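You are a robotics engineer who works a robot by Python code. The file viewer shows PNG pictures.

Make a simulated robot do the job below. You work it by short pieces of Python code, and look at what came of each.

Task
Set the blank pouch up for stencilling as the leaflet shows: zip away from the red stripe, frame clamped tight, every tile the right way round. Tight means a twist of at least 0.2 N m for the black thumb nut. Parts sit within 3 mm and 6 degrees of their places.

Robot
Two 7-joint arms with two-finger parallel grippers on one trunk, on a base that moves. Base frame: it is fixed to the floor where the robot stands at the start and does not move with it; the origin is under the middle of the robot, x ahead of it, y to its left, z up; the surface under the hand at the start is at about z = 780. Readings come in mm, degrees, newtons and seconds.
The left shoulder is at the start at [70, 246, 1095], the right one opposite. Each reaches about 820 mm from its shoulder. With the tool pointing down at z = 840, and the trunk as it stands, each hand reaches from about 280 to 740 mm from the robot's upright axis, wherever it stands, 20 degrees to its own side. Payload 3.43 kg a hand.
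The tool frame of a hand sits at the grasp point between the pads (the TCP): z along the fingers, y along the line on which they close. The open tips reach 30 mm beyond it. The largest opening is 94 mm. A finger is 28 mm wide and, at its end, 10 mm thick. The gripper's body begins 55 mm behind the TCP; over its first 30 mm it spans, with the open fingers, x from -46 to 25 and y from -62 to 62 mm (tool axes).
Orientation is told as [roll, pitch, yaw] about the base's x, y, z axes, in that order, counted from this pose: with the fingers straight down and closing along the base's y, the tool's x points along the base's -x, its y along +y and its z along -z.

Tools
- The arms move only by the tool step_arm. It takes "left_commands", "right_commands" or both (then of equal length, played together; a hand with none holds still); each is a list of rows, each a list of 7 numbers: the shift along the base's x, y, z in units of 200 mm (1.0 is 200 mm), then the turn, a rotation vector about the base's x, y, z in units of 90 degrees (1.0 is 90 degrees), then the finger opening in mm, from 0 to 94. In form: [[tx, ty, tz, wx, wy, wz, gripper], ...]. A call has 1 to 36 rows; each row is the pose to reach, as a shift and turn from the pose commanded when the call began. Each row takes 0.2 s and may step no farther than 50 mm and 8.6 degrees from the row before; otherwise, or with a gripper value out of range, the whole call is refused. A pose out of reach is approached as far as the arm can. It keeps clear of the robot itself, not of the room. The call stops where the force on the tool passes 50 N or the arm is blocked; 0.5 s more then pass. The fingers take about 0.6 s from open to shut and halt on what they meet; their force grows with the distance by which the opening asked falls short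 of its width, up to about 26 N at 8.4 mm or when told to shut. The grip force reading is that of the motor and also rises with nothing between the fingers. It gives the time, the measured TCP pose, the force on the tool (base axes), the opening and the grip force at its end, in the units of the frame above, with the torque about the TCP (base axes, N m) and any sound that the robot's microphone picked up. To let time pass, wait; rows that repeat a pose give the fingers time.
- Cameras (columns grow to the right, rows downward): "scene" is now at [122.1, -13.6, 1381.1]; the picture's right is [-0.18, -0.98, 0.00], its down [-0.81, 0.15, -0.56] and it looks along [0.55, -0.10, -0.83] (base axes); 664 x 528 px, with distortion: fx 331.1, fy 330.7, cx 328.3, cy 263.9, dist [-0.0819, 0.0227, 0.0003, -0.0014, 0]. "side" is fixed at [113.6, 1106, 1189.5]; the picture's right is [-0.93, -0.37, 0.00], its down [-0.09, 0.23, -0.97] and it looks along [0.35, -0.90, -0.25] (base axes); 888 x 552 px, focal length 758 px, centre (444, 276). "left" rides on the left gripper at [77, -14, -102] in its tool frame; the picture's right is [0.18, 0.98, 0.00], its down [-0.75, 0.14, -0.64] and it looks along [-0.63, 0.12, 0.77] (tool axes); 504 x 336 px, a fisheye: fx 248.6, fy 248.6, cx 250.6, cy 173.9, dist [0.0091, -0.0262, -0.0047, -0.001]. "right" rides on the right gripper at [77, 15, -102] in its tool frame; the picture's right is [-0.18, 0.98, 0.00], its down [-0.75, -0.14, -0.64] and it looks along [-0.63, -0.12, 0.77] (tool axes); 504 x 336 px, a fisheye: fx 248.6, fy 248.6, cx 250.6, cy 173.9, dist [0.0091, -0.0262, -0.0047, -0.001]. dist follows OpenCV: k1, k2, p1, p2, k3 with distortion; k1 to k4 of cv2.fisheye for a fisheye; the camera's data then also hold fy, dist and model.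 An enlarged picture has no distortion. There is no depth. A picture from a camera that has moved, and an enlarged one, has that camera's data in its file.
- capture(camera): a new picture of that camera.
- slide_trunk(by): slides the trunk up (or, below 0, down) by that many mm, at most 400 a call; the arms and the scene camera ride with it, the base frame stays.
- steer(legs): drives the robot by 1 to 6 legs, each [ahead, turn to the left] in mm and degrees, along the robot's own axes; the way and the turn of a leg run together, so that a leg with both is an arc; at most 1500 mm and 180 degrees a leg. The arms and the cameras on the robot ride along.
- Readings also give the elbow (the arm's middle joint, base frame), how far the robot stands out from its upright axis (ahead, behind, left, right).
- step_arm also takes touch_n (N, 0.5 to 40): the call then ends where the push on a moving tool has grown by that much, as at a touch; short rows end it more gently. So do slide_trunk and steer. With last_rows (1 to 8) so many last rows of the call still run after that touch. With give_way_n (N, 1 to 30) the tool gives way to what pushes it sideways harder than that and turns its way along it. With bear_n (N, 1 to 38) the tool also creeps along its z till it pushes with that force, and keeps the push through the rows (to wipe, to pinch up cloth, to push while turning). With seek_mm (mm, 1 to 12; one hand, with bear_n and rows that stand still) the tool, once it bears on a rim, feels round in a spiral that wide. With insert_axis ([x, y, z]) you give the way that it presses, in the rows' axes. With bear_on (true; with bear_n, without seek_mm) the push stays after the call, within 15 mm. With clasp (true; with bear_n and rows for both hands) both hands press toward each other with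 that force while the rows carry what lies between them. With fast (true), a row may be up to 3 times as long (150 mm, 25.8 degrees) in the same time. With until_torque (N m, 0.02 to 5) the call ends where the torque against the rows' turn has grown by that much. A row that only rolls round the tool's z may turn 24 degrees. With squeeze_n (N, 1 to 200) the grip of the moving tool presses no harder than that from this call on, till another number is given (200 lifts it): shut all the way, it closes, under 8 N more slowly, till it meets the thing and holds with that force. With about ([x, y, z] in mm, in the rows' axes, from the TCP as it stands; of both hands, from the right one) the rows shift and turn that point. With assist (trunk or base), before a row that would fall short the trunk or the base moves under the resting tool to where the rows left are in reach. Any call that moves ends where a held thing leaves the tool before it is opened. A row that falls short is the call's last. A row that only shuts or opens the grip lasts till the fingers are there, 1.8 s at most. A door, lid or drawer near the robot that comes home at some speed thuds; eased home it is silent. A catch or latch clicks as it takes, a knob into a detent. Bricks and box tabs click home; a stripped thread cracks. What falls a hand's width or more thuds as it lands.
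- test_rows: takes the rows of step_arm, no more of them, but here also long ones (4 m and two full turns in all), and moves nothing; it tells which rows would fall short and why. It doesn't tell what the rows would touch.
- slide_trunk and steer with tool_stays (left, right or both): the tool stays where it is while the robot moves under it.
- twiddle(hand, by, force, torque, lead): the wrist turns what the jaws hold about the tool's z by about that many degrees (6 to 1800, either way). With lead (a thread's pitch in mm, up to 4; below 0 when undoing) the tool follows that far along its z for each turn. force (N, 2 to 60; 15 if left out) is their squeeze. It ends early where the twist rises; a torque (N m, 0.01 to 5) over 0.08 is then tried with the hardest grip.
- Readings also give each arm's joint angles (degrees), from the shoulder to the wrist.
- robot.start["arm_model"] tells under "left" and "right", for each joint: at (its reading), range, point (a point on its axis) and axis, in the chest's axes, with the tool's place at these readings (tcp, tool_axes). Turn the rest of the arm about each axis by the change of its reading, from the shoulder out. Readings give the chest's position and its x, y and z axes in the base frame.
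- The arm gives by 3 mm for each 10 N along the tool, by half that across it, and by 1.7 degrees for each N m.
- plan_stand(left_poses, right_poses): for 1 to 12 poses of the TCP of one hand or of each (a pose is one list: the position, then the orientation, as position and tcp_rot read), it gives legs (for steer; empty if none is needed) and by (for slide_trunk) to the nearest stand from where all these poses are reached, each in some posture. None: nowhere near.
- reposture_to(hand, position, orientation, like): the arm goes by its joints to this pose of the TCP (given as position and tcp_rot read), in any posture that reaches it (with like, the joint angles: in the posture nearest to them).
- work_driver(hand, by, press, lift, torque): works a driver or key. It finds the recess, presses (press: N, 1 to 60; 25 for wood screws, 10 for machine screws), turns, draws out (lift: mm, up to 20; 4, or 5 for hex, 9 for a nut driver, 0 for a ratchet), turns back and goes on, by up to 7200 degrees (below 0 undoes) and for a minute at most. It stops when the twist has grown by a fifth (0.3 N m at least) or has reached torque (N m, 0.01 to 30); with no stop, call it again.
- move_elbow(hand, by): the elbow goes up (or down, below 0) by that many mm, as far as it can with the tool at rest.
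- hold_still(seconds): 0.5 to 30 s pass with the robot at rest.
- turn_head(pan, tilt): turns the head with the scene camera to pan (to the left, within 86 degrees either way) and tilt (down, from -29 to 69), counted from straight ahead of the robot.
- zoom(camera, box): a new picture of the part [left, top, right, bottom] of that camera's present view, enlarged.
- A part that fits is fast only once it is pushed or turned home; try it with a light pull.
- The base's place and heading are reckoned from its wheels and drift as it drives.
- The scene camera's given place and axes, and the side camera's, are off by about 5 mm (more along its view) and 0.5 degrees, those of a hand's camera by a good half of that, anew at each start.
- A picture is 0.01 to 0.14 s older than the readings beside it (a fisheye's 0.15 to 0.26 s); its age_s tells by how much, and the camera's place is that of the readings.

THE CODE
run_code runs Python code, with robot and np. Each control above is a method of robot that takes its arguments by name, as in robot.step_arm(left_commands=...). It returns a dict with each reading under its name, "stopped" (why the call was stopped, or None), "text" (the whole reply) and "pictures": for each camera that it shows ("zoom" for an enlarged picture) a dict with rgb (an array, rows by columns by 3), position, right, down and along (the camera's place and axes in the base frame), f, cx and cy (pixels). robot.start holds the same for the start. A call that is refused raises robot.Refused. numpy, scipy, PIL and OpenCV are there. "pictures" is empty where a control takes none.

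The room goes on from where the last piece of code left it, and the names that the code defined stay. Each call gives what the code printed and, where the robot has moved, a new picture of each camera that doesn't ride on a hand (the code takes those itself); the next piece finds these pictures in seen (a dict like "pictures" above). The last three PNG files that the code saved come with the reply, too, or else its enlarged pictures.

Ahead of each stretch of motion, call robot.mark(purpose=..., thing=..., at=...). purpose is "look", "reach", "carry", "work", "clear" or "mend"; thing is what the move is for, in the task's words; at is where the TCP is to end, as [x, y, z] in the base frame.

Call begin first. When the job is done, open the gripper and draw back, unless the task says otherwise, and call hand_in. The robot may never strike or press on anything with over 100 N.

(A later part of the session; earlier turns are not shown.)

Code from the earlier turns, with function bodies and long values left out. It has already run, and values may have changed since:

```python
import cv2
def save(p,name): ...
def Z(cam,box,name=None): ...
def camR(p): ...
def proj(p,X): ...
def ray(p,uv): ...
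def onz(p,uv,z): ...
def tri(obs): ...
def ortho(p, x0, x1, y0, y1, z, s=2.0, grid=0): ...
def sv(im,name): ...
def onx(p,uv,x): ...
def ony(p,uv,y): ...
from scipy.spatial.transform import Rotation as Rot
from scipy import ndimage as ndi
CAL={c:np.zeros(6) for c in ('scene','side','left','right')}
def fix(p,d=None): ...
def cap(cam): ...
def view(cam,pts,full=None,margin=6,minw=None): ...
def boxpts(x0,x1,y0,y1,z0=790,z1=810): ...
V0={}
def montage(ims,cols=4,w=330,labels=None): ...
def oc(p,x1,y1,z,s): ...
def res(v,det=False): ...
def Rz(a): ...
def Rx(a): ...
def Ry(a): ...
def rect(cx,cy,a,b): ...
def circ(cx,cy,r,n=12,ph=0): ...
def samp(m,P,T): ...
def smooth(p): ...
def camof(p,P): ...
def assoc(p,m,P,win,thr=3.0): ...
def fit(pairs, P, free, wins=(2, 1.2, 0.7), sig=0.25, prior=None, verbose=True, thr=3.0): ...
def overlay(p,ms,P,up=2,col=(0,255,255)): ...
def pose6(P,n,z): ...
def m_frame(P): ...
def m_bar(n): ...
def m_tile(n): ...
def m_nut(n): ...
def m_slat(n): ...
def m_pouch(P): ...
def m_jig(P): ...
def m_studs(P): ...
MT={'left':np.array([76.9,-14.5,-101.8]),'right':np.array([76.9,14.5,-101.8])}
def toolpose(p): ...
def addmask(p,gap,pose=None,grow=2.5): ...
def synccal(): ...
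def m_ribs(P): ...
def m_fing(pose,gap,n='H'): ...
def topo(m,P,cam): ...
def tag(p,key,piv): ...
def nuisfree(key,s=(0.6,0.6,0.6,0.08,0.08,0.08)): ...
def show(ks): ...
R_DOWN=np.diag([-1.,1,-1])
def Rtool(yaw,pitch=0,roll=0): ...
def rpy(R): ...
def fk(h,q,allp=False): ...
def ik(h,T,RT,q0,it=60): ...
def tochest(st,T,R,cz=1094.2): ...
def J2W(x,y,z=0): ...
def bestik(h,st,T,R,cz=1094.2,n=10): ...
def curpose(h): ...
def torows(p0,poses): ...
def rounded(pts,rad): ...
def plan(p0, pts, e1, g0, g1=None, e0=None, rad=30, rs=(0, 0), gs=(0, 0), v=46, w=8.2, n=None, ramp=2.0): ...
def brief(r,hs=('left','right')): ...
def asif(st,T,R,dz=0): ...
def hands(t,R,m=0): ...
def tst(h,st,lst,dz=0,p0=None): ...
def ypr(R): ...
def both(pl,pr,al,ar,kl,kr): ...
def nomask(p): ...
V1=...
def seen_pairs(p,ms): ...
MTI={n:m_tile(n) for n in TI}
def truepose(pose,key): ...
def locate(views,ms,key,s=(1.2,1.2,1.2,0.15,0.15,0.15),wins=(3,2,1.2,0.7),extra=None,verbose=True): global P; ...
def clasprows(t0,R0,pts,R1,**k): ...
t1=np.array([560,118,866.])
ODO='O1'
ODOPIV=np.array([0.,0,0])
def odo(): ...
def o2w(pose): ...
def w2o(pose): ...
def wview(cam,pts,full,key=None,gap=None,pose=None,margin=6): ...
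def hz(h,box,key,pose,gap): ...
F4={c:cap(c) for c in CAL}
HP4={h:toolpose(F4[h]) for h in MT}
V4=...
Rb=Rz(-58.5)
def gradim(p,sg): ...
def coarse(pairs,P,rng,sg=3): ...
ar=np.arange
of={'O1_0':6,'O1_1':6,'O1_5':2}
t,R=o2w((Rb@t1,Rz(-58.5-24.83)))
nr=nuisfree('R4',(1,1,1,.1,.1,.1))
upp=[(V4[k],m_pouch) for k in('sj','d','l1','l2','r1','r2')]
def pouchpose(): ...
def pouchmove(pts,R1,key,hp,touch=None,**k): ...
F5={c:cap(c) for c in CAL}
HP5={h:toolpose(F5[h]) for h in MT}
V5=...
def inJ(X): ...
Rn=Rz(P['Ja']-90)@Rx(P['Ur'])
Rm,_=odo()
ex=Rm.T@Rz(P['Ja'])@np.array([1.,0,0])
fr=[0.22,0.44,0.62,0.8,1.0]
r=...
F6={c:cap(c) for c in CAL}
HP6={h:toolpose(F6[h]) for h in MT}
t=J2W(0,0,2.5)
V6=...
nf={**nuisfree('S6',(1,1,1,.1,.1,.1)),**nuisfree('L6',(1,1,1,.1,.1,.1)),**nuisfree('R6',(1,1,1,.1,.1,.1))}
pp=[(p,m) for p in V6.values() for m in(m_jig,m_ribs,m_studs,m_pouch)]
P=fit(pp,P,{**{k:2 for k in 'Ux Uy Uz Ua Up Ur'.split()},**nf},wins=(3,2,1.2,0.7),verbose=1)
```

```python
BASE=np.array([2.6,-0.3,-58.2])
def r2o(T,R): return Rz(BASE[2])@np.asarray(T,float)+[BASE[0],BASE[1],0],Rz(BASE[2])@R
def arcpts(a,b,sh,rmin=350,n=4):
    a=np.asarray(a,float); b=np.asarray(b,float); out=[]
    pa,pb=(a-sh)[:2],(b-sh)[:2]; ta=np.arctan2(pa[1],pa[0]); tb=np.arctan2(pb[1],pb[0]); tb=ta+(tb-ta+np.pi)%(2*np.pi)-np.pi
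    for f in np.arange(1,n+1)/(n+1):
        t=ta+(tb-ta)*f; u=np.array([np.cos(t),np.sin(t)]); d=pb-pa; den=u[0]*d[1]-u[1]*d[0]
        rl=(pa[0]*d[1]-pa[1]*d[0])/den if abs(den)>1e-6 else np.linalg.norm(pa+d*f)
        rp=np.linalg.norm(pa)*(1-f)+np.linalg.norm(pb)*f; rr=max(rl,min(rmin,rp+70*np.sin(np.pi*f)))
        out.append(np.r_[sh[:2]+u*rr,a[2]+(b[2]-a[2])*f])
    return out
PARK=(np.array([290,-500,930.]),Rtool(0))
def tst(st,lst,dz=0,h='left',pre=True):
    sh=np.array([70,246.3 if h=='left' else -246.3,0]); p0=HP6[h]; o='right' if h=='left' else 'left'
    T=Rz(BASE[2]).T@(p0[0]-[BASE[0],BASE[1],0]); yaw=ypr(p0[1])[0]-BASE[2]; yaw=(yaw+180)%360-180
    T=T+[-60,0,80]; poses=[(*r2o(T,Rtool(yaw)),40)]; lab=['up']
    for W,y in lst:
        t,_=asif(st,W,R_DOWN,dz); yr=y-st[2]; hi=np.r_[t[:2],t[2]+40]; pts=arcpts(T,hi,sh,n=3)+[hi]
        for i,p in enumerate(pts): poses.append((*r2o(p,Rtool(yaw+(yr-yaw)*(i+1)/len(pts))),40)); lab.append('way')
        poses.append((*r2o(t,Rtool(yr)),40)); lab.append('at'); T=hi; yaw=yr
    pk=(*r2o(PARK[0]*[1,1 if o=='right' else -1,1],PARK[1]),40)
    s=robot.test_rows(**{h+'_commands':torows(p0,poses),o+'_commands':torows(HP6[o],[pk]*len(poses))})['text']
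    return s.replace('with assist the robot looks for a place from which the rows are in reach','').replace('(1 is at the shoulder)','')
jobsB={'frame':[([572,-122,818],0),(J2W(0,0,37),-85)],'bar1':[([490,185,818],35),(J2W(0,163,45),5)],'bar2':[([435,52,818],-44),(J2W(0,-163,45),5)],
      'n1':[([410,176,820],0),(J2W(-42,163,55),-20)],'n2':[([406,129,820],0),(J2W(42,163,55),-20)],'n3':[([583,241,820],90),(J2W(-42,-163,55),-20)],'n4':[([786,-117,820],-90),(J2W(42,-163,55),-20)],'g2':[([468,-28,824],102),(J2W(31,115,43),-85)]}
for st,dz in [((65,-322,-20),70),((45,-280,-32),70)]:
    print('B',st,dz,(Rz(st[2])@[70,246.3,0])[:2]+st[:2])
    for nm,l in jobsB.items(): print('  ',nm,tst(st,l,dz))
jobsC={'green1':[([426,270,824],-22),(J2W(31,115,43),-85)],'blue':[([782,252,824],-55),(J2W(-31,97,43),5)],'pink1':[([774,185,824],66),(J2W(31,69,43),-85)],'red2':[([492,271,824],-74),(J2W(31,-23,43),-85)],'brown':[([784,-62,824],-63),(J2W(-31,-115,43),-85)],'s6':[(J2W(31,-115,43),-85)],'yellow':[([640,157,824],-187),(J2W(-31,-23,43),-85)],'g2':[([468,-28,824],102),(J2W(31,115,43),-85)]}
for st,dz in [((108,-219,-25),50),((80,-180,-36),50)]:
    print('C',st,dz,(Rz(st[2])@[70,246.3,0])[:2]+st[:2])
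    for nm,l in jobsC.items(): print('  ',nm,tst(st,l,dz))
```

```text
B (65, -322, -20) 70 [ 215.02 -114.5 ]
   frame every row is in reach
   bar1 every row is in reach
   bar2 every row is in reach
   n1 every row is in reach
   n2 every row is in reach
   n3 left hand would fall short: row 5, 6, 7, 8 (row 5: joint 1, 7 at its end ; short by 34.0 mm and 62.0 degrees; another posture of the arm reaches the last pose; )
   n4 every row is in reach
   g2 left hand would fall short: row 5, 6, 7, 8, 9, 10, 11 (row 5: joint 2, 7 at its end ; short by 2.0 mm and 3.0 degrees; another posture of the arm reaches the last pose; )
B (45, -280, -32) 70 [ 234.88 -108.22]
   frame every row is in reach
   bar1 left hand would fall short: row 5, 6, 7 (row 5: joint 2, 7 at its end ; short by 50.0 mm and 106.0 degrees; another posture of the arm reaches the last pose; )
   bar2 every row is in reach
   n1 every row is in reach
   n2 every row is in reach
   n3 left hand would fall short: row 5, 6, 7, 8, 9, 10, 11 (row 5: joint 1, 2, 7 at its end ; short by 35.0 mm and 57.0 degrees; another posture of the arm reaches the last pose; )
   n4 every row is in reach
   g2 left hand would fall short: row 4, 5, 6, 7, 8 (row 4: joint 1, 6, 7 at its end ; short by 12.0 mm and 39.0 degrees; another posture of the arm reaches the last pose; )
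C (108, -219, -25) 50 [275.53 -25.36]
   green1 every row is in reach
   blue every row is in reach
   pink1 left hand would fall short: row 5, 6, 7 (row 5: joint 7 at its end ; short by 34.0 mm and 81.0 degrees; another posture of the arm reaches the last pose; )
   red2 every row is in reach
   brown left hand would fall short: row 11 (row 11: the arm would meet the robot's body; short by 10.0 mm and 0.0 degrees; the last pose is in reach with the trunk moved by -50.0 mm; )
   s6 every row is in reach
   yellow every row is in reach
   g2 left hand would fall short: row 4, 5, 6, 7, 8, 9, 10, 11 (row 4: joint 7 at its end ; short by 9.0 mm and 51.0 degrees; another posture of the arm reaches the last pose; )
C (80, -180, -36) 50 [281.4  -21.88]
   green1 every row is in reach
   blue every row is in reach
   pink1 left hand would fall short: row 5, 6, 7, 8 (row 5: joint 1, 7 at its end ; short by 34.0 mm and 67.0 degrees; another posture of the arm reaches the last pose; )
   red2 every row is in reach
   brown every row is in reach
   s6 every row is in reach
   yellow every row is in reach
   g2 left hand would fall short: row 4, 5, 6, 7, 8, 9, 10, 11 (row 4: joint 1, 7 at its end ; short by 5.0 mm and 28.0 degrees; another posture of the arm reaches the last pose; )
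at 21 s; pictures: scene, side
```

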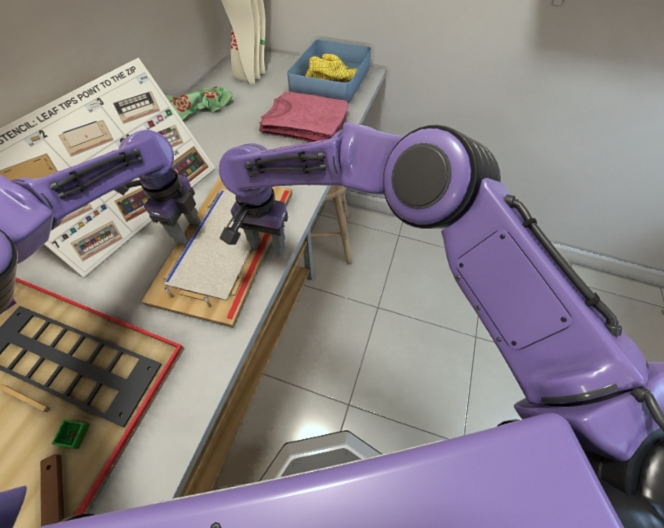

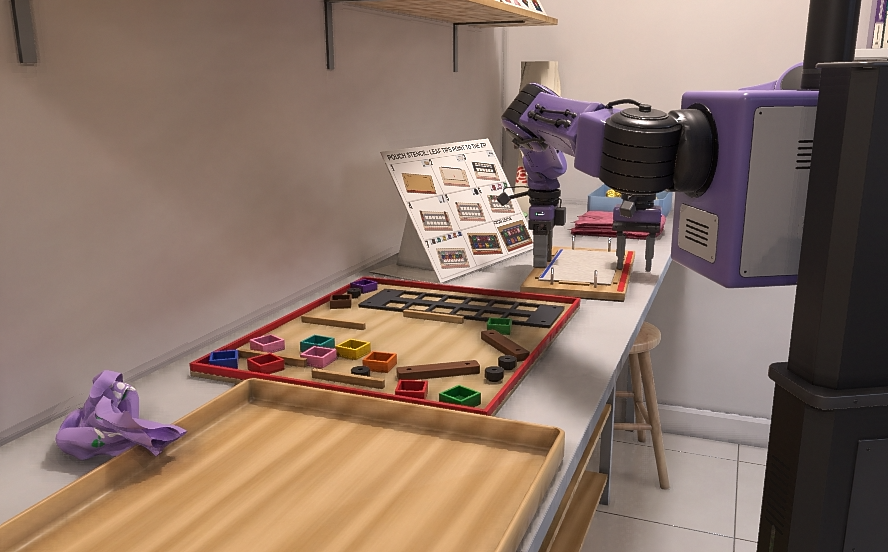

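```python
AX=(92,-236)
H2={'frame':[([572,-122,818],0),(J2W(0,0,37),-85)],'bar1':[([490,185,818],-145),(J2W(0,163,45),-175)],'bar1b':[([490,185,818],35),(J2W(0,163,45),5)],'bar2':[([435,52,818],-44),([520,-50,880],-20)],
 'n1':[([410,176,820],-20),(J2W(-42,163,55),-50)],'n2':[([406,129,820],-20),(J2W(42,163,55),-50)],'g2':[([468,-28,824],-258),(J2W(31,115,43),-85)],'g2b':[([468,-28,824],-78),(J2W(31,115,43),95)],
 'pink2':[([672,204,824],0),(J2W(31,69,43),-85)],'red2':[([492,271,824],-74),(J2W(31,23,43),-85)],'green1':[([426,270,824],-22),([600,0,880],-50)]}
H1={'bar2':[(J2W(0,-163,45),5)],'n3':[([583,241,820],-90),(J2W(-42,-163,55),-60)],'n4':[([786,-117,820],-90),(J2W(42,-163,55),-60)],'s6':[(J2W(31,-115,43),-85)],
 'blue':[([780,256,824],-55),(J2W(-31,97,43),5)],'pink1':[([774,185,824],66),(J2W(31,-69,43),-85)],'pink1b':[([774,185,824],-114),(J2W(31,-69,43),-265)],'red1':[([727,257,824],-26),(J2W(31,-23,43),-85)],'brown':[([784,-62,824],-63),(J2W(-31,-115,43),-85)],
 'yellow':[([640,157,824],-187),(J2W(-31,-23,43),-85)],'orange':[([579,189,824],-175),(J2W(-31,69,43),-85)],'purple':[([794,-171,824],-20),(J2W(-31,23,43),-85)]}
for hd,J,dzs in((-10,H2,(0,70)),(-38,H1,(0,70))):
  for dz in dzs:
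    st=(*AX,hd); print(st,dz,(Rz(st[2])@[70,246.3,0])[:2]+st[:2])
    for nm,l in J.items():
        s=tst(st,l,dz)
        if 'every' not in s: print('  ',nm,s)
```

```text
(92, -236, -10) 0 [203.71  -5.6 ]
   bar2 left hand would fall short: row 5 (row 5: joint 1, 4 at its end ; short by 11.0 mm and 2.0 degrees; another posture of the arm reaches the last pose; )
   n2 left hand would fall short: row 5 (row 5: joint 1, 4 at its end ; short by 7.0 mm and 1.0 degrees; another posture of the arm reaches the last pose; )
(92, -236, -10) 70 [203.71  -5.6 ]
(92, -236, -38) 0 [298.8  -85.01]
   pink1 left hand would fall short: row 5, 6, 7, 8 (row 5: joint 1, 7 at its end ; short by 39.0 mm and 64.0 degrees; the last pose is in reach with the trunk moved by 50.0 mm; )
(92, -236, -38) 70 [298.8  -85.01]
   pink1 left hand would fall short: row 5, 6, 7, 8 (row 5: joint 1, 7 at its end ; short by 46.0 mm and 75.0 degrees; another posture of the arm reaches the last pose; )
at 21 s; pictures: scene, side
```

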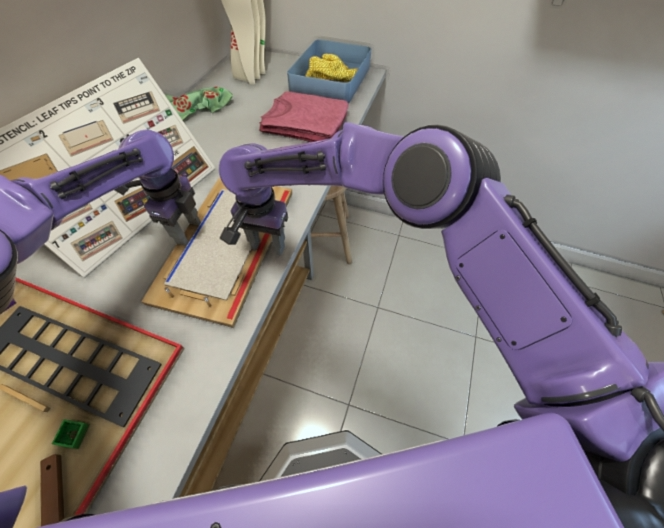

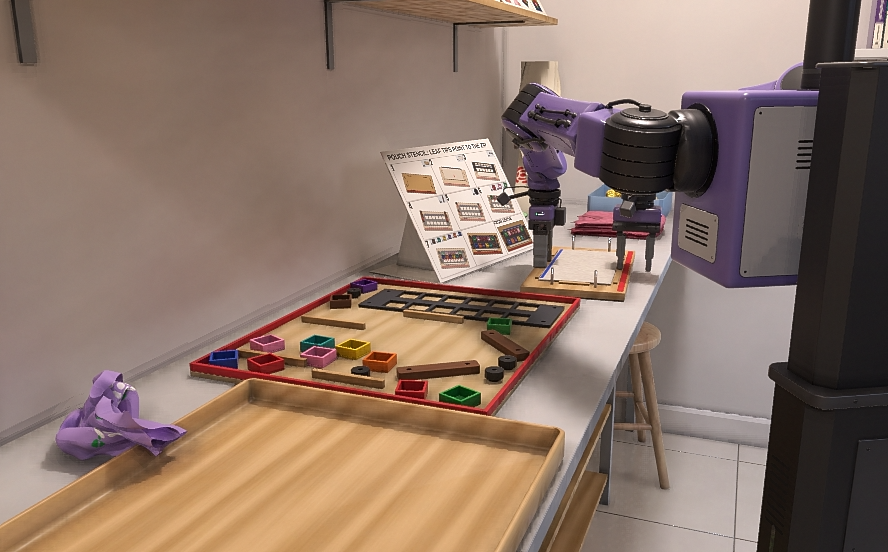

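```python
for uv in [(56,185),(30,140),(8,105)]: print('cabinet foot',onz(F4['right'],uv,0))
robot.mark(purpose='clear',thing='blank pouch',at=[519,-449,898])
r=robot.slide_trunk(by=70); brief(r)
F7={c:cap(c) for c in CAL}; HP7={h:toolpose(F7[h]) for h in MT}
sv(F7['left']['rgb'],'a.png')
zz=Z('left',[390,20,500,130]); sv(np.rot90(zz['rgb']),'b.png')
Z('scene',[150,140,225,200],'c.png');
```

```text
cabinet foot [-1198.4  -1212.56     0.  ]
cabinet foot [-1217.14  -811.63     0.  ]
cabinet foot [-1323.07  -508.88     0.  ]
t 22.5 stopped: None
  left pos [518.0, -448.8, 896.8] rot [0.7, 0.0, -174.1] F [-0.2, 0.4, -0.2] M [-0.01, 0.02, -0.01] gap 50.0 grip 0.0 q [100.5, 17.7, 48.9, 51.8, -33.9, -80.1, -69.0]
  right pos [326.5, -473.8, 897.5] rot [0.1, -0.6, -83.9] F [0.0, 0.7, 0.0] M [-0.01, -0.01, -0.02] gap 46.1 grip 0.1 q [108.2, -11.2, 38.9, 56.6, -19.6, -71.7, 90.7]
  robot x, y, heading: [2.6, -0.3, -58.2] | chest position: [0.6, 0.5, 1162.5]
at 22 s; pictures: scene, side, a.png, b.png, c.png
```

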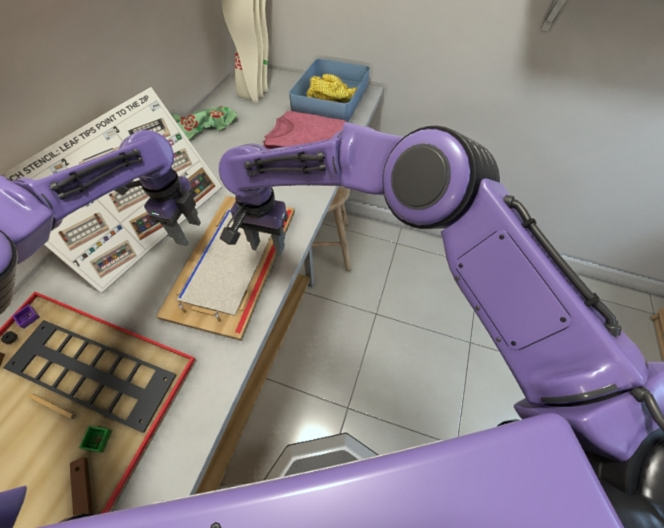

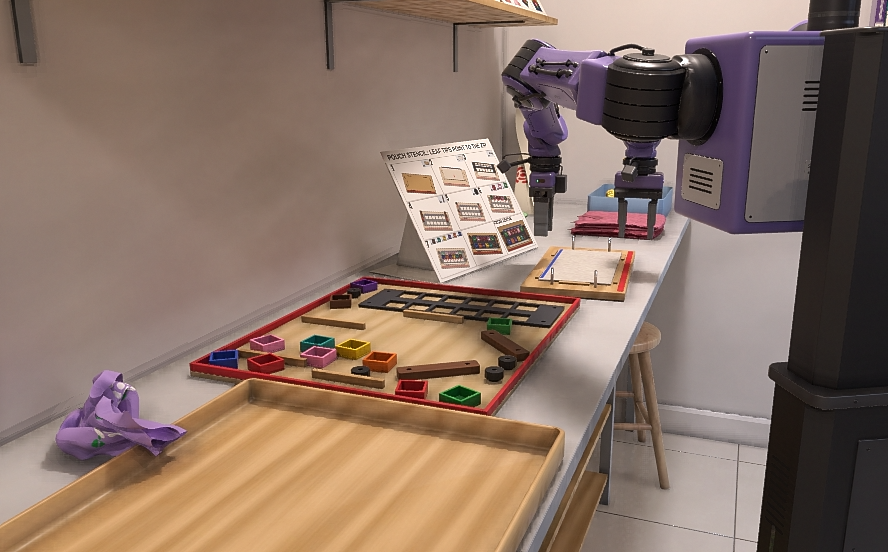

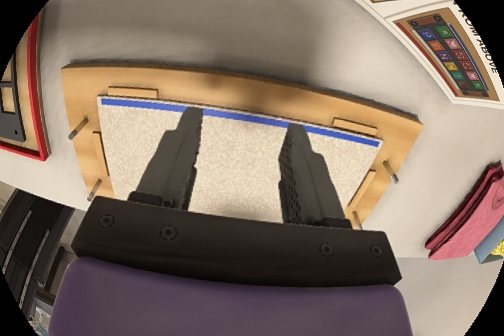

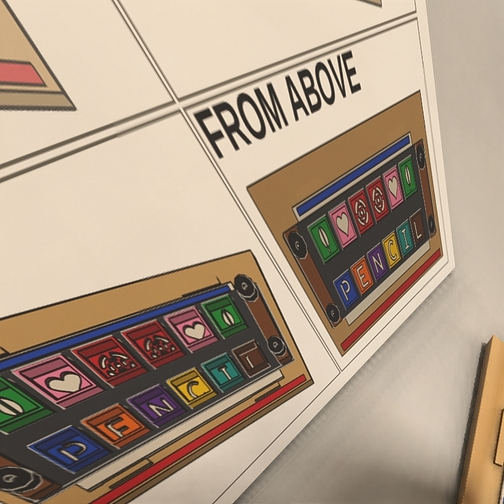

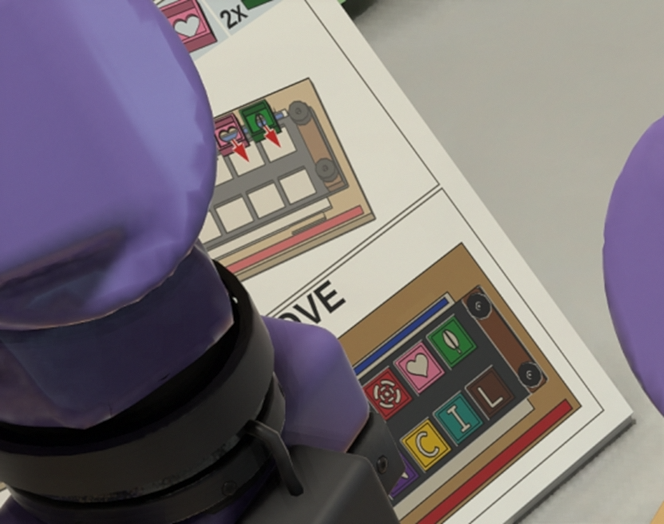

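```python
zz2=Z('left',[415,15,492,92]); zz2['cam']='left'
# board corners in the first zoom (rotated picture) -> unrotated pixels
cs=np.array([(247,187),(421,90),(447,263),(342,357)],float); un=np.c_[503-cs[:,1],cs[:,0]]
rays=np.array([ray(zz,u) for u in un]); src=proj(zz2,np.asarray(zz2['position'])+rays*100)
Hm=cv2.getPerspectiveTransform(src.astype(np.float32),np.float32([(20,20),(1380,20),(1380,740),(20,740)]))
sv(cv2.warpPerspective(zz2['rgb'],Hm,(1400,760),flags=cv2.INTER_CUBIC),'a.png')
def tileview(p,n,s=12,z=2):
    q=camof(p,P); R,t=pose6(P,n,P['zf']); g=(np.arange(44*s)/s-22); X=np.stack(np.broadcast_arrays(-g[:,None],-g[None,:],np.full((1,1),float(z))),-1)@R.T+t
    uv=proj(q,X).astype(np.float32); return cv2.remap(p['rgb'],uv[...,0],uv[...,1],cv2.INTER_CUBIC)
sv(montage([tileview(V0['leftN','left'],'red2'),tileview(V0['farL','left'],'red1'),tileview(V1[1],'red1'),tileview(V0['farR','scene'],'brown'),tileview(V0['farR','left'],'purple'),tileview(V0['farL','left'],'blue'),tileview(V0['leftN','left'],'green1'),tileview(V0['frameN','right'],'green2')],4,350,['red2','red1','red1','brown','purple','blue','green1','green2']),'b.png')
```

```text
at 22 s; pictures: a.png, b.png
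```

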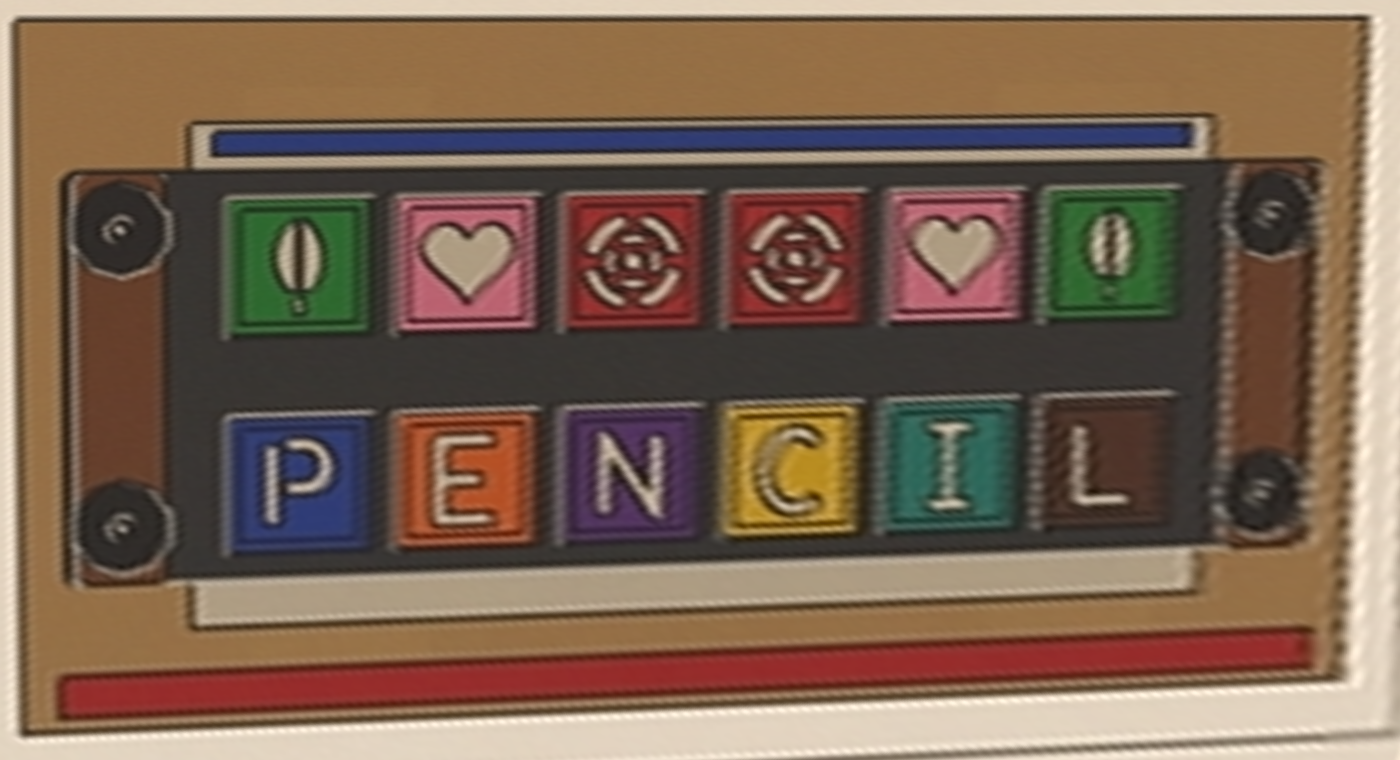

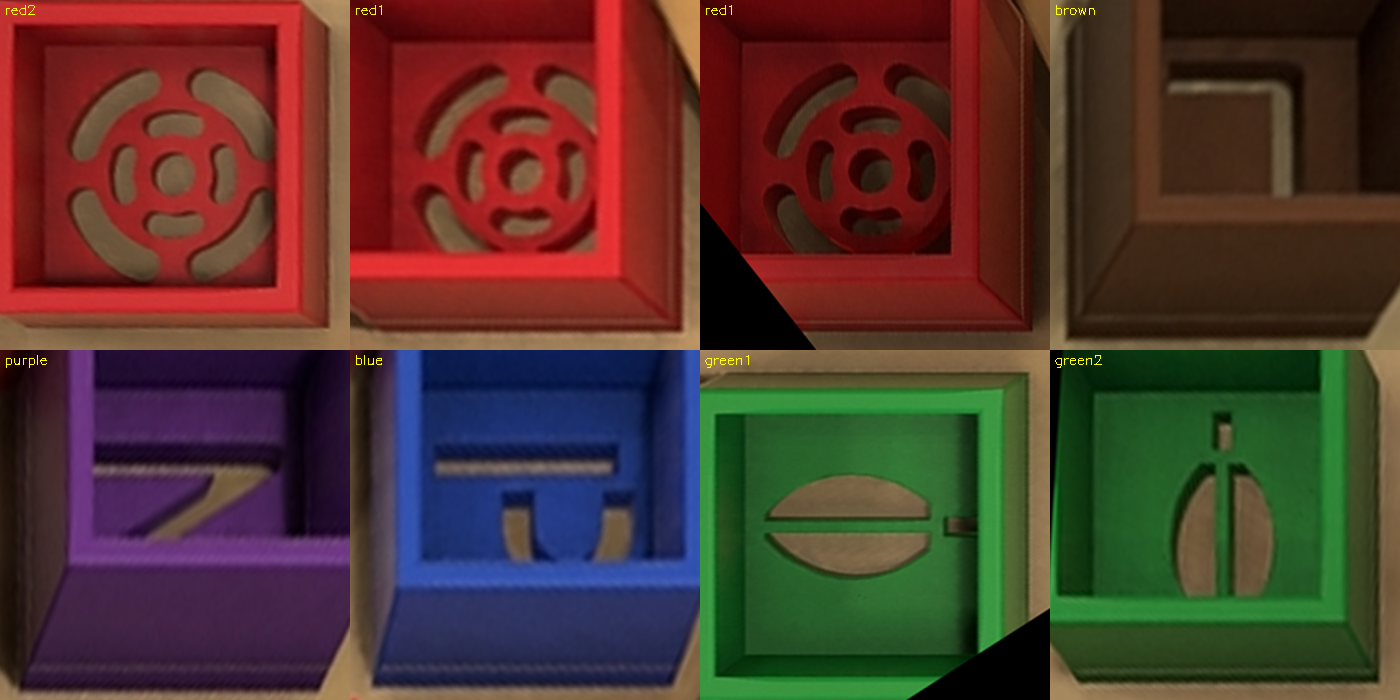

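```python
robot.mark(purpose='reach',thing='frame',at=[592,-122,817])
Tl,Rl=r2o([472,199,885],Rtool(-169.3)); Tr,Rr=r2o([290,-500,1000],Rtool(-25))
e0=ypr(HP7['left'][1]); print(e0,ypr(Rl),Tl,Tr)
mid=r2o([420,-290,970],R_DOWN)[0]
rows=both(HP7['left'],HP7['right'],([Tl],[-169.3+BASE[2],0,0],50,33),([mid,Tr],[-25+BASE[2],0,0],46,46),dict(),dict(rad=100))
print(len(rows['left_commands']),robot.test_rows(**rows)['text'])
r=robot.step_arm(**rows); brief(r)
if r['stopped'] is None:
    r=robot.steer(legs=[[254,-18.4],[0,67.9]]); brief(r)
```

```text
[-174.09   -0.08    0.64] [132.5   0.    0. ] [ 420.45 -296.59  885.  ] [-269.53 -510.25 1000.  ]
16 every row is in reach
t 26.9 stopped: None
  left pos [420.8, -296.0, 885.7] rot [0.0, 0.0, 132.5] F [-0.3, -0.5, -0.1] M [-0.01, 0.0, 0.01] gap 33.1 grip 0.0 q [115.0, 42.9, 45.5, 108.6, -60.2, -69.9, -94.1]
  right pos [-270.0, -511.0, 1002.5] rot [-0.1, -0.1, -83.3] F [-0.2, -0.6, -0.5] M [0.01, 0.0, -0.02] gap 46.1 grip 0.0 q [169.6, 11.3, -47.5, 126.1, 11.9, -44.7, -12.1]
  left joints allow a turn about the tool's z of: [80.0, -340.0] | right joints allow a turn about the tool's z of: [220.0, -160.0] | robot x, y, heading: [2.6, -0.3, -58.2] | chest position: [0.1, 0.8, 1162.6]
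t 31.8 stopped: None
  left pos [597.4, -117.5, 886.9] rot [0.2, 0.0, -178.9] F [0.2, 0.0, 0.4] M [0.03, 0.01, 0.05] gap 33.1 grip 0.1 q [115.2, 42.9, 45.5, 108.7, -60.0, -69.9, -94.3]
  right pos [298.7, -778.9, 1000.5] rot [-0.1, 0.0, -35.1] F [0.2, -0.1, -1.1] M [0.03, 0.01, 0.01] gap 46.1 grip 0.1 q [169.4, 11.3, -47.4, 126.1, 11.8, -44.7, -12.0]
  robot x, y, heading: [97.5, -237.8, -10.0] | chest position: [96.0, -234.7, 1164.7]
at 32 s; pictures: scene, side
```

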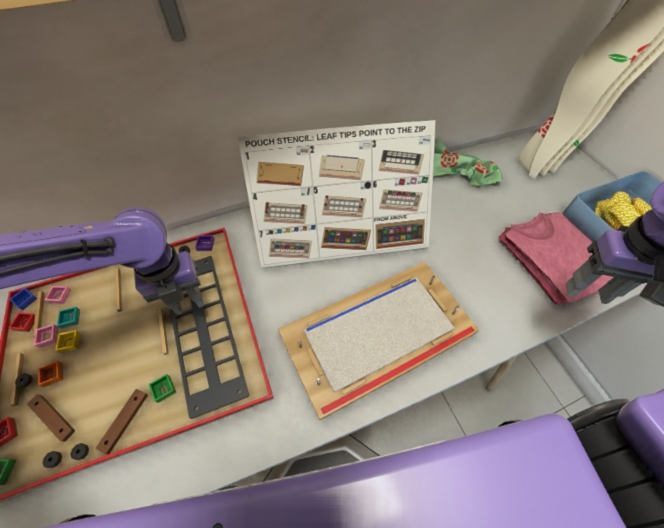

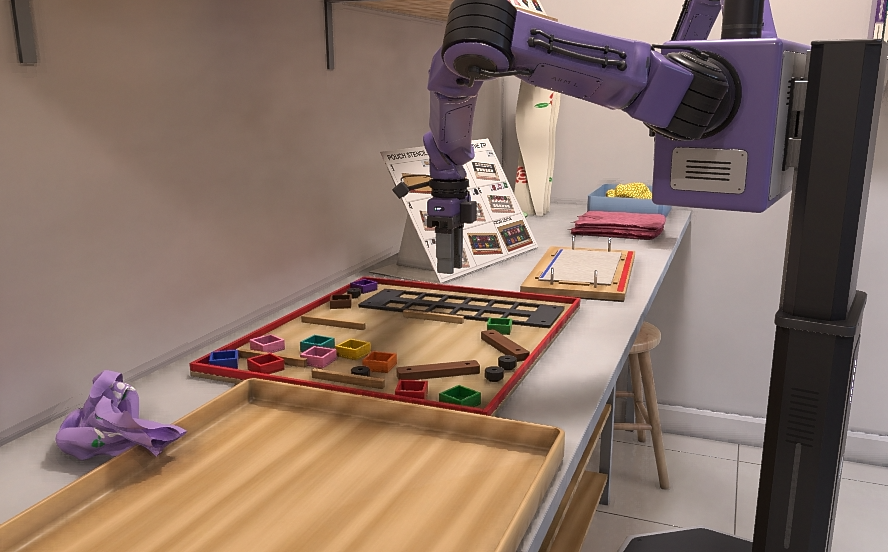

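```python
CNT=[10]
def newkey(c): CNT[0]+=1; return '%s%d'%(c,CNT[0])
def newodo(r):
    global ODO,ODOPIV,BASE
    Rm,t=odo(); BASE=np.array(r['robot x, y, heading'],float); old=ODO; ODO=newkey('O'); ODOPIV=np.array([BASE[0],BASE[1],0]); d=Rm@ODOPIV+t-ODOPIV
    for i in range(6): P['%s_%d'%(ODO,i)]=0.
    P[ODO+'_0'],P[ODO+'_1'],P[ODO+'_5']=d[0],d[1],P[old+'_5']
newodo(r); show([ODO+'_%d'%i for i in (0,1,5)])
F8={c:cap(c) for c in('scene','left','side')}; H8=toolpose(F8['left']); kS,kL=newkey('S'),newkey('L')
V8={'jl':wview('scene',boxpts(310,510,-450,-280,797,830),F8['scene'],kS),'jr':wview('scene',boxpts(330,540,-665,-500,797,830),F8['scene'],kS),'fn':wview('scene',boxpts(390,520,-185,0),F8['scene'],kS),
 'b':wview('scene',boxpts(385,540,0,240),F8['scene'],kS),'t':wview('scene',boxpts(550,730,120,280),F8['scene'],kS),
 'l1':hz('left',[150,0,350,200],kL,H8,33),'l2':hz('left',[300,0,480,180],kL,H8,33),'l3':hz('left',[30,0,230,200],kL,H8,33)}
MB={n:m_bar(n) for n in('B1','B2')}
P=coarse([(V8['jl'],m_jig),(V8['jl'],m_pouch),(V8['jr'],m_jig),(V8['jr'],m_pouch),(V8['fn'],m_frame),(V8['b'],MB['B1']),(V8['b'],MB['B2'])],P,{ODO+'_5':ar(-3,3.01,.25),ODO+'_0':ar(-15,15.1,1.5),ODO+'_1':ar(-15,15.1,1.5)},sg=4)
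pp=[(V8[k],m) for k in('jl','jr') for m in(m_jig,m_ribs,m_studs)]+[(V8['fn'],m_frame),(V8['fn'],MTI['green2']),(V8['b'],MB['B1']),(V8['b'],MB['B2'])]+seen_pairs(V8['t'],MTI.values())+sum([seen_pairs(V8[k],[m_frame,MTI['brown'],MTI['purple'],m_slat('S1')]) for k in('l1','l2','l3')],[])
nf={**nuisfree(kS,(1,1,1,.1,.1,.1)),**nuisfree(kL,(1,1,1,.1,.1,.1))}
for k in nf: P[k]=0.
P=fit(pp,P,{ODO+'_0':6,ODO+'_1':6,ODO+'_5':2,**nf},prior={k:0 for k in nf},wins=(3,2,1.2,0.7),verbose=2)
P=fit([(V8['jl'],m_pouch),(V8['jr'],m_pouch)],P,{k:1 for k in 'Ux Uy Ua Uz'.split()},wins=(1.5,0.8)); print('pouch in jig',inJ(pouchpose()[0]),P['Ua']-P['Ja']+90)
print('base world',o2w((np.r_[BASE[:2],0],np.eye(3)))[0],BASE[2]+P[ODO+'_5'])
sv(montage([overlay(p,[m_pouch,m_jig,m_studs,m_frame]+list(MTI.values())+list(MB.values()),P) for p in V8.values()],3,500,list(V8)),'b.png')
```

```text
O11_0=-5.84  O11_1=-2.47  O11_5=-1.26
coarse {'O11_5': np.float64(0.5), 'O11_0': np.float64(0.0), 'O11_1': np.float64(4.5)} peak/median 2.61
n 1683 median|r| 0.11 inl 0.89
O11_0=-5.76(0.73)  O11_1=1.65(0.82)  O11_5=-0.65(0.07)  S12_0=-0.05(0.74)  S12_1=-0.25(0.75)  S12_2=-0.38(0.21)  S12_3=-0.02(0.02)  S12_4=-0.01(0.03)  S12_5=-0.05(0.07)  L13_0=0.05(0.73)  L13_1=0.24(0.75)  L13_2=-1.16(0.14)  L13_3=-0.01(0.09)  L13_4=0.05(0.07)  L13_5=0.04(0.07)
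n 238 median|r| 0.08 inl 0.95
Ux=422.24(0.16)  Uy=-472.93(0.18)  Ua=-85.22(0.05)  Uz=797.89(0.43)
pouch in jig [-0.05 -0.58  1.27] -0.3916136652062505
base world [  91.74 -236.15    0.  ] -10.646179849189815
at 32 s; pictures: b.png
```

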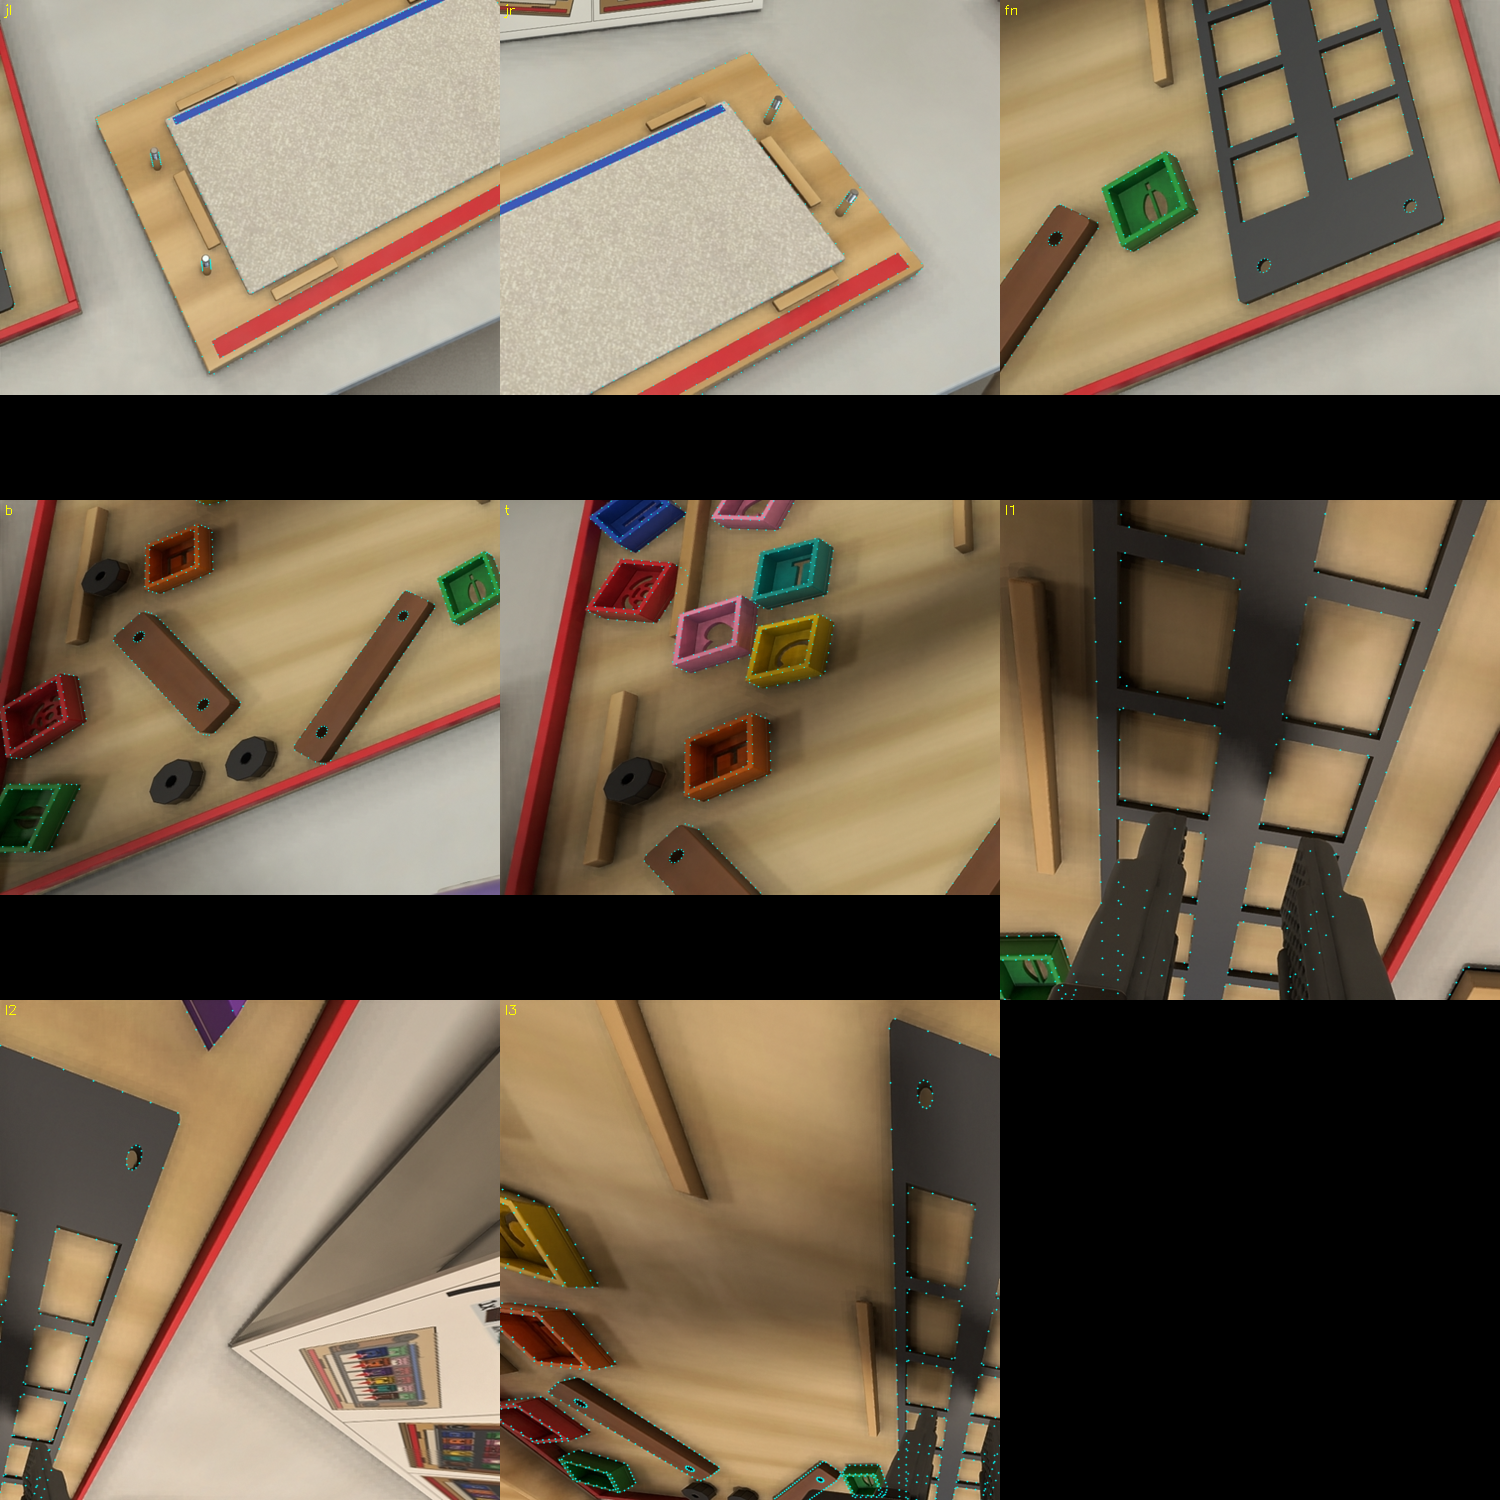

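```python
lib3=r'''
def go(pts,e1=None,g1=None,h='left',test=False,kw=None,tail=0,quiet=False,**k):
    global CUR,GAP,LAST
    ps=plan(CUR,pts,e1,GAP,g1,**k); ps+=[ps[-1]]*tail
    rows=torows(w2o(CUR),[(*w2o((T,R)),g) for T,R,g in ps])
    if len(rows)>36: raise Exception('too many rows %d'%len(rows))
    if test:
        s=robot.test_rows(**{h+'_commands':rows})['text']
        if 'every row' not in s or test=='only': print(len(rows),s); return None
    r=robot.step_arm(**{h+'_commands':rows},**(kw or {})); LAST=r; GAP=ps[-1][2]; CUR=(ps[-1][0],ps[-1][1])
    if r['stopped']: CUR=o2w((np.array(r[h+'_position'],float),Rtool(*r[h+'_tcp_rot'][::-1])))
    if not quiet: rep(r,len(rows))
    return r
def rep(r,n=''):
    ex=[l for l in r['text'].split('\n') if not l.startswith(('left_','right_','time_s','trunk travel','stands out','chest axes','head pan','robot x','chest pos','right joints'))]
    print('[%s rows] t'%n,r.get('time_s'),'stop:',r['stopped'],'F',r['left_force'],'M',r['left_torque'],'gap',r['left_finger_gap'],'grip',r['left_grip_force'],'q',r['left_joint angles'],'cz',r['chest position'][2],' | '.join(ex))
def grip(g,n=1,**kw):
    global GAP,LAST
    r=robot.step_arm(left_commands=[[0,0,0,0,0,0,float(g)]]*n,**kw); GAP=g; LAST=r; rep(r,n); return r
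def mark(purpose,thing,at): robot.mark(purpose=purpose,thing=thing,at=[float(v) for v in w2o((np.asarray(at,float),R_DOWN))[0]])
def snap(boxes,gap=None):
    # hand pictures; the reading's noise is replaced by the expected pose as the start of the fit
    full=cap('left'); hp=toolpose(full); key=newkey('L'); gap=LAST['left_finger_gap'] if gap is None else gap
    e=w2o(CUR); d=np.clip(e[0]-hp[0],-2,2)*0.5
    for i in range(6): P['%s_%d'%(key,i)]=d[i] if i<3 else 0.
    return [hz('left',b,key,hp,gap) for b in boxes],key,hp,full
def see(ms,boxes=([130,0,370,215],),extra=None,wins=(2.5,1.5,1.0,0.6),more=(),name='a.png',verbose=False,draw=None,sheet=None):
    global CUR,P,SEEN
    V,key,hp,full=snap(boxes); nf=nuisfree(key,(1.2,1.2,1.2,.12,.12,.12))
    ms=ms(key,hp) if callable(ms) else ms
    pp=sum([seen_pairs(p,ms) for p in V],[])+list(more)
    P=fit(pp,P,{**nf,**(extra or {})},prior={k:0 for k in nf},wins=wins,verbose=2 if verbose else 1)
    new=o2w(truepose(hp,key)); print('hand',new[0],ypr(new[1]),'off plan',new[0]-CUR[0],np.degrees(Rot.from_matrix(new[1]@CUR[1].T).as_rotvec())); CUR=new; SEEN=(V,key,hp,full)
    if name:
        VV=V+list({id(p):p for p,m in more}.values()); sv(montage([overlay(p,draw or ms,P) for p in VV],min(len(VV),3),sheet or (700 if len(VV)<3 else 500)),name)
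    return V
def m_held(m,key,hp,n):
    # an object's model (lying at the origin) carried in the hand: n+'x','y','z','a','p','r' are its pose in the hand's upright frame
    def mm(P):
        _,_,pr=m(P); d=np.array([P['%s_%d'%(key,i)] for i in range(6)]); T=hp[0]+d[:3]; R=Rot.from_rotvec(np.radians(d[3:])).as_matrix()@hp[1]
        T,R=o2w((T,R)); R=R@R_DOWN; Ro,to=pose6(P,n,0); return R@Ro,T+R@to,pr
    return mm
def heldpose(n,pose=None):
    T,R=pose or CUR; R=R@R_DOWN; Ro,to=pose6(P,n,0); return T+R@to,R@Ro
def sethold(n,t,Robj):
    T,R=CUR; R=R@R_DOWN; to=R.T@(np.asarray(t,float)-T); e=ypr(R.T@Robj@R_DOWN)
    for k,v in zip('xyzapr',[*to,*e]): P[n+k]=float(v)
def handfor(n,t,Robj):
    Ro,to=pose6(P,n,0); R=Robj@Ro.T; return np.asarray(t,float)-R@to,R@R_DOWN
def near(e,ref):
    e=np.array(e,float); e[0]+=360*np.round((ref-e[0])/360); return e
'''
open('lib3.py','w').write(lib3); exec(lib3)
CUR=o2w(truepose(H8,kL)); GAP=33; LAST=r; print(CUR[0],ypr(CUR[1]))
RF,tF=pose6(P,'F',P['zf']); Tg=tF+RF@[20,0,30.9]; print(Tg)
mark('reach','frame',Tg)
r=go([Tg+[0,0,30],Tg],[P['Fa']-180,0,0],v=22,rad=15,rs=(0,25))
V=see([m_frame,m_slat('S1')],boxes=([140,20,360,200],))
print('tips over floor',CUR[0][2]-30-P['zf'],'in frame',RF.T@(CUR[0]-tF))
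```

```text
[ 592.56 -122.05  885.43] [-179.61   -0.      0.21]
[ 592.  -122.2  817.3]
[6 rows] t 33.4 stop: None F [0.3, -0.5, 0.0] M [0.03, 0.0, -0.01] gap 33.1 grip 0.1 q [106.6, 39.3, 43.7, 104.1, -67.5, -61.8, -94.5] cz 1162.3 left joints allow a turn about the tool's z of: [80.0, -350.0]
n 90 median|r| 0.05 inl 0.97

hand [ 591.5  -122.81  817.93] [-179.14   -0.17    0.06] off plan [-0.5  -0.61  0.63] [-0.06  0.17  0.15]
tips over floor 1.5290600000681707 in frame [19.49 -0.61 31.53]
at 33 s; pictures: scene, side, a.png
```

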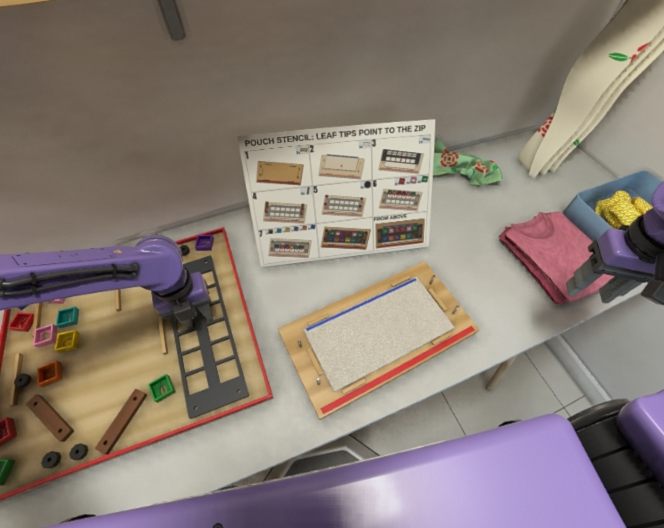

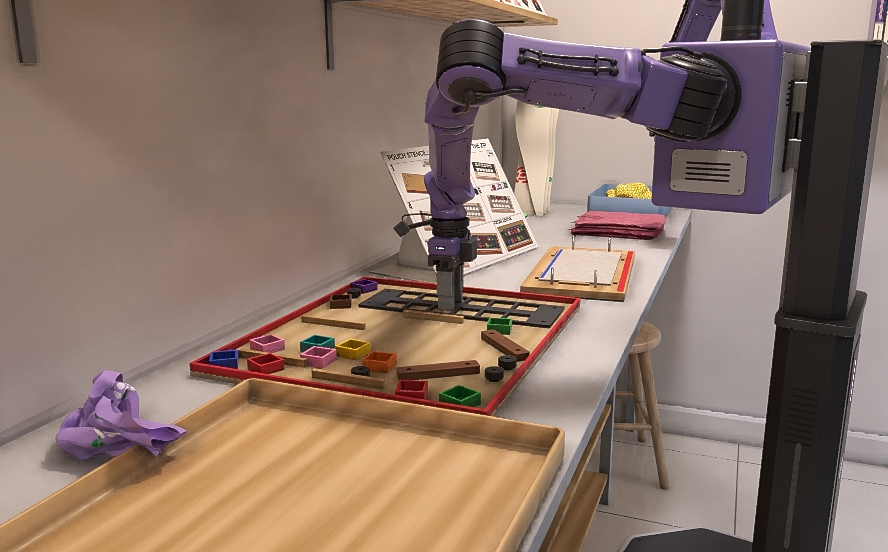

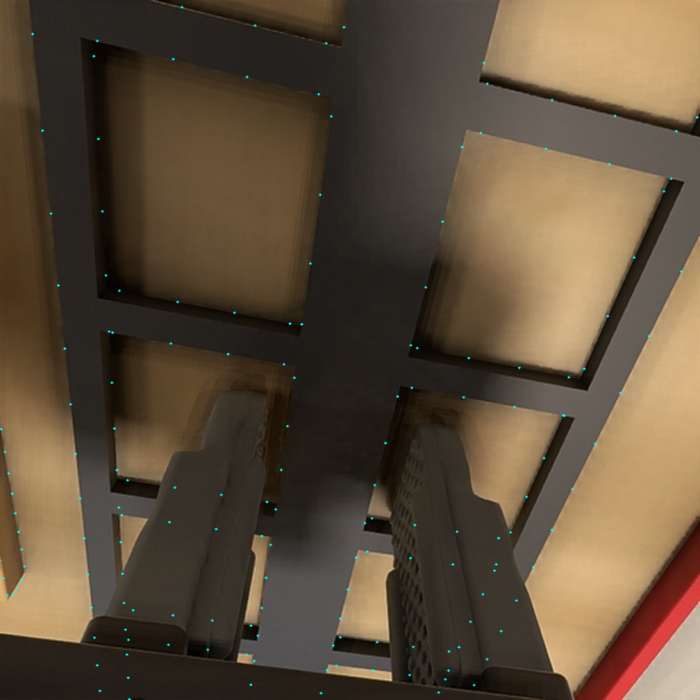

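```python
Tg=tF+RF@[19.5,0,30.6]
r=go([Tg],[P['Fa']-180,0,0],n=1); 
r=grip(0)
zs=view('side',[J2W(42,163,z) for z in (0,36)]+[J2W(-42,163,z) for z in (0,36)]); q=fix(zs)
ims=[]
for a in(42,-42):
    c=J2W(a,163,0); g=np.arange(-8,8,1/20); z=np.arange(40,-3,-1/20)
    X=c+g[None,:,None]*q['right'][None,None]+z[:,None,None]*np.array([0,0,1.]); uv=proj(q,X).astype(np.float32); im=cv2.remap(zs['rgb'],uv[...,0],uv[...,1],cv2.INTER_CUBIC)
    for k in range(0,40,2): cv2.line(im,(0,(40-k)*20),(14,(40-k)*20),(0,255,255),1); cv2.putText(im,str(k),(16,(40-k)*20+4),0,0.4,(0,255,255),1)
    ims.append(im)
zn=view('side',boxpts(392,424,112,192,786,803)); q=fix(zn)
for n in('n1','n2'):
    c=np.array([P[n+'x'],P[n+'y'],P['zf']]); g=np.arange(-16,16,1/15); z=np.arange(40,-17.33,-1/15)[:860]
    X=c+g[None,:,None]*q['right'][None,None]+z[:,None,None]*np.array([0,0,1.]); uv=proj(q,X).astype(np.float32); im=cv2.remap(zn['rgb'],uv[...,0],uv[...,1],cv2.INTER_CUBIC)
    ims.append((255*(im/255.)**0.6).astype(np.uint8))
sv(np.hstack([i[:858] for i in ims]),'a.png')
```

```text
[1 rows] t 33.8 stop: None F [-0.5, 0.9, -0.5] M [0.01, -0.02, 0.01] gap 33.1 grip 0.0 q [106.5, 39.4, 43.7, 104.0, -67.6, -61.7, -94.6] cz 1162.4 left joints allow a turn about the tool's z of: [80.0, -350.0]
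[1 rows] t 34.4 stop: None F [0.5, -0.5, 0.0] M [0.03, -0.36, -0.1] gap 21.9 grip 26.2 q [106.7, 39.3, 43.5, 104.2, -68.4, -61.5, -94.2] cz 1162.4 left joints allow a turn about the tool's z of: [80.0, -350.0]
at 34 s; pictures: scene, side, a.png
```

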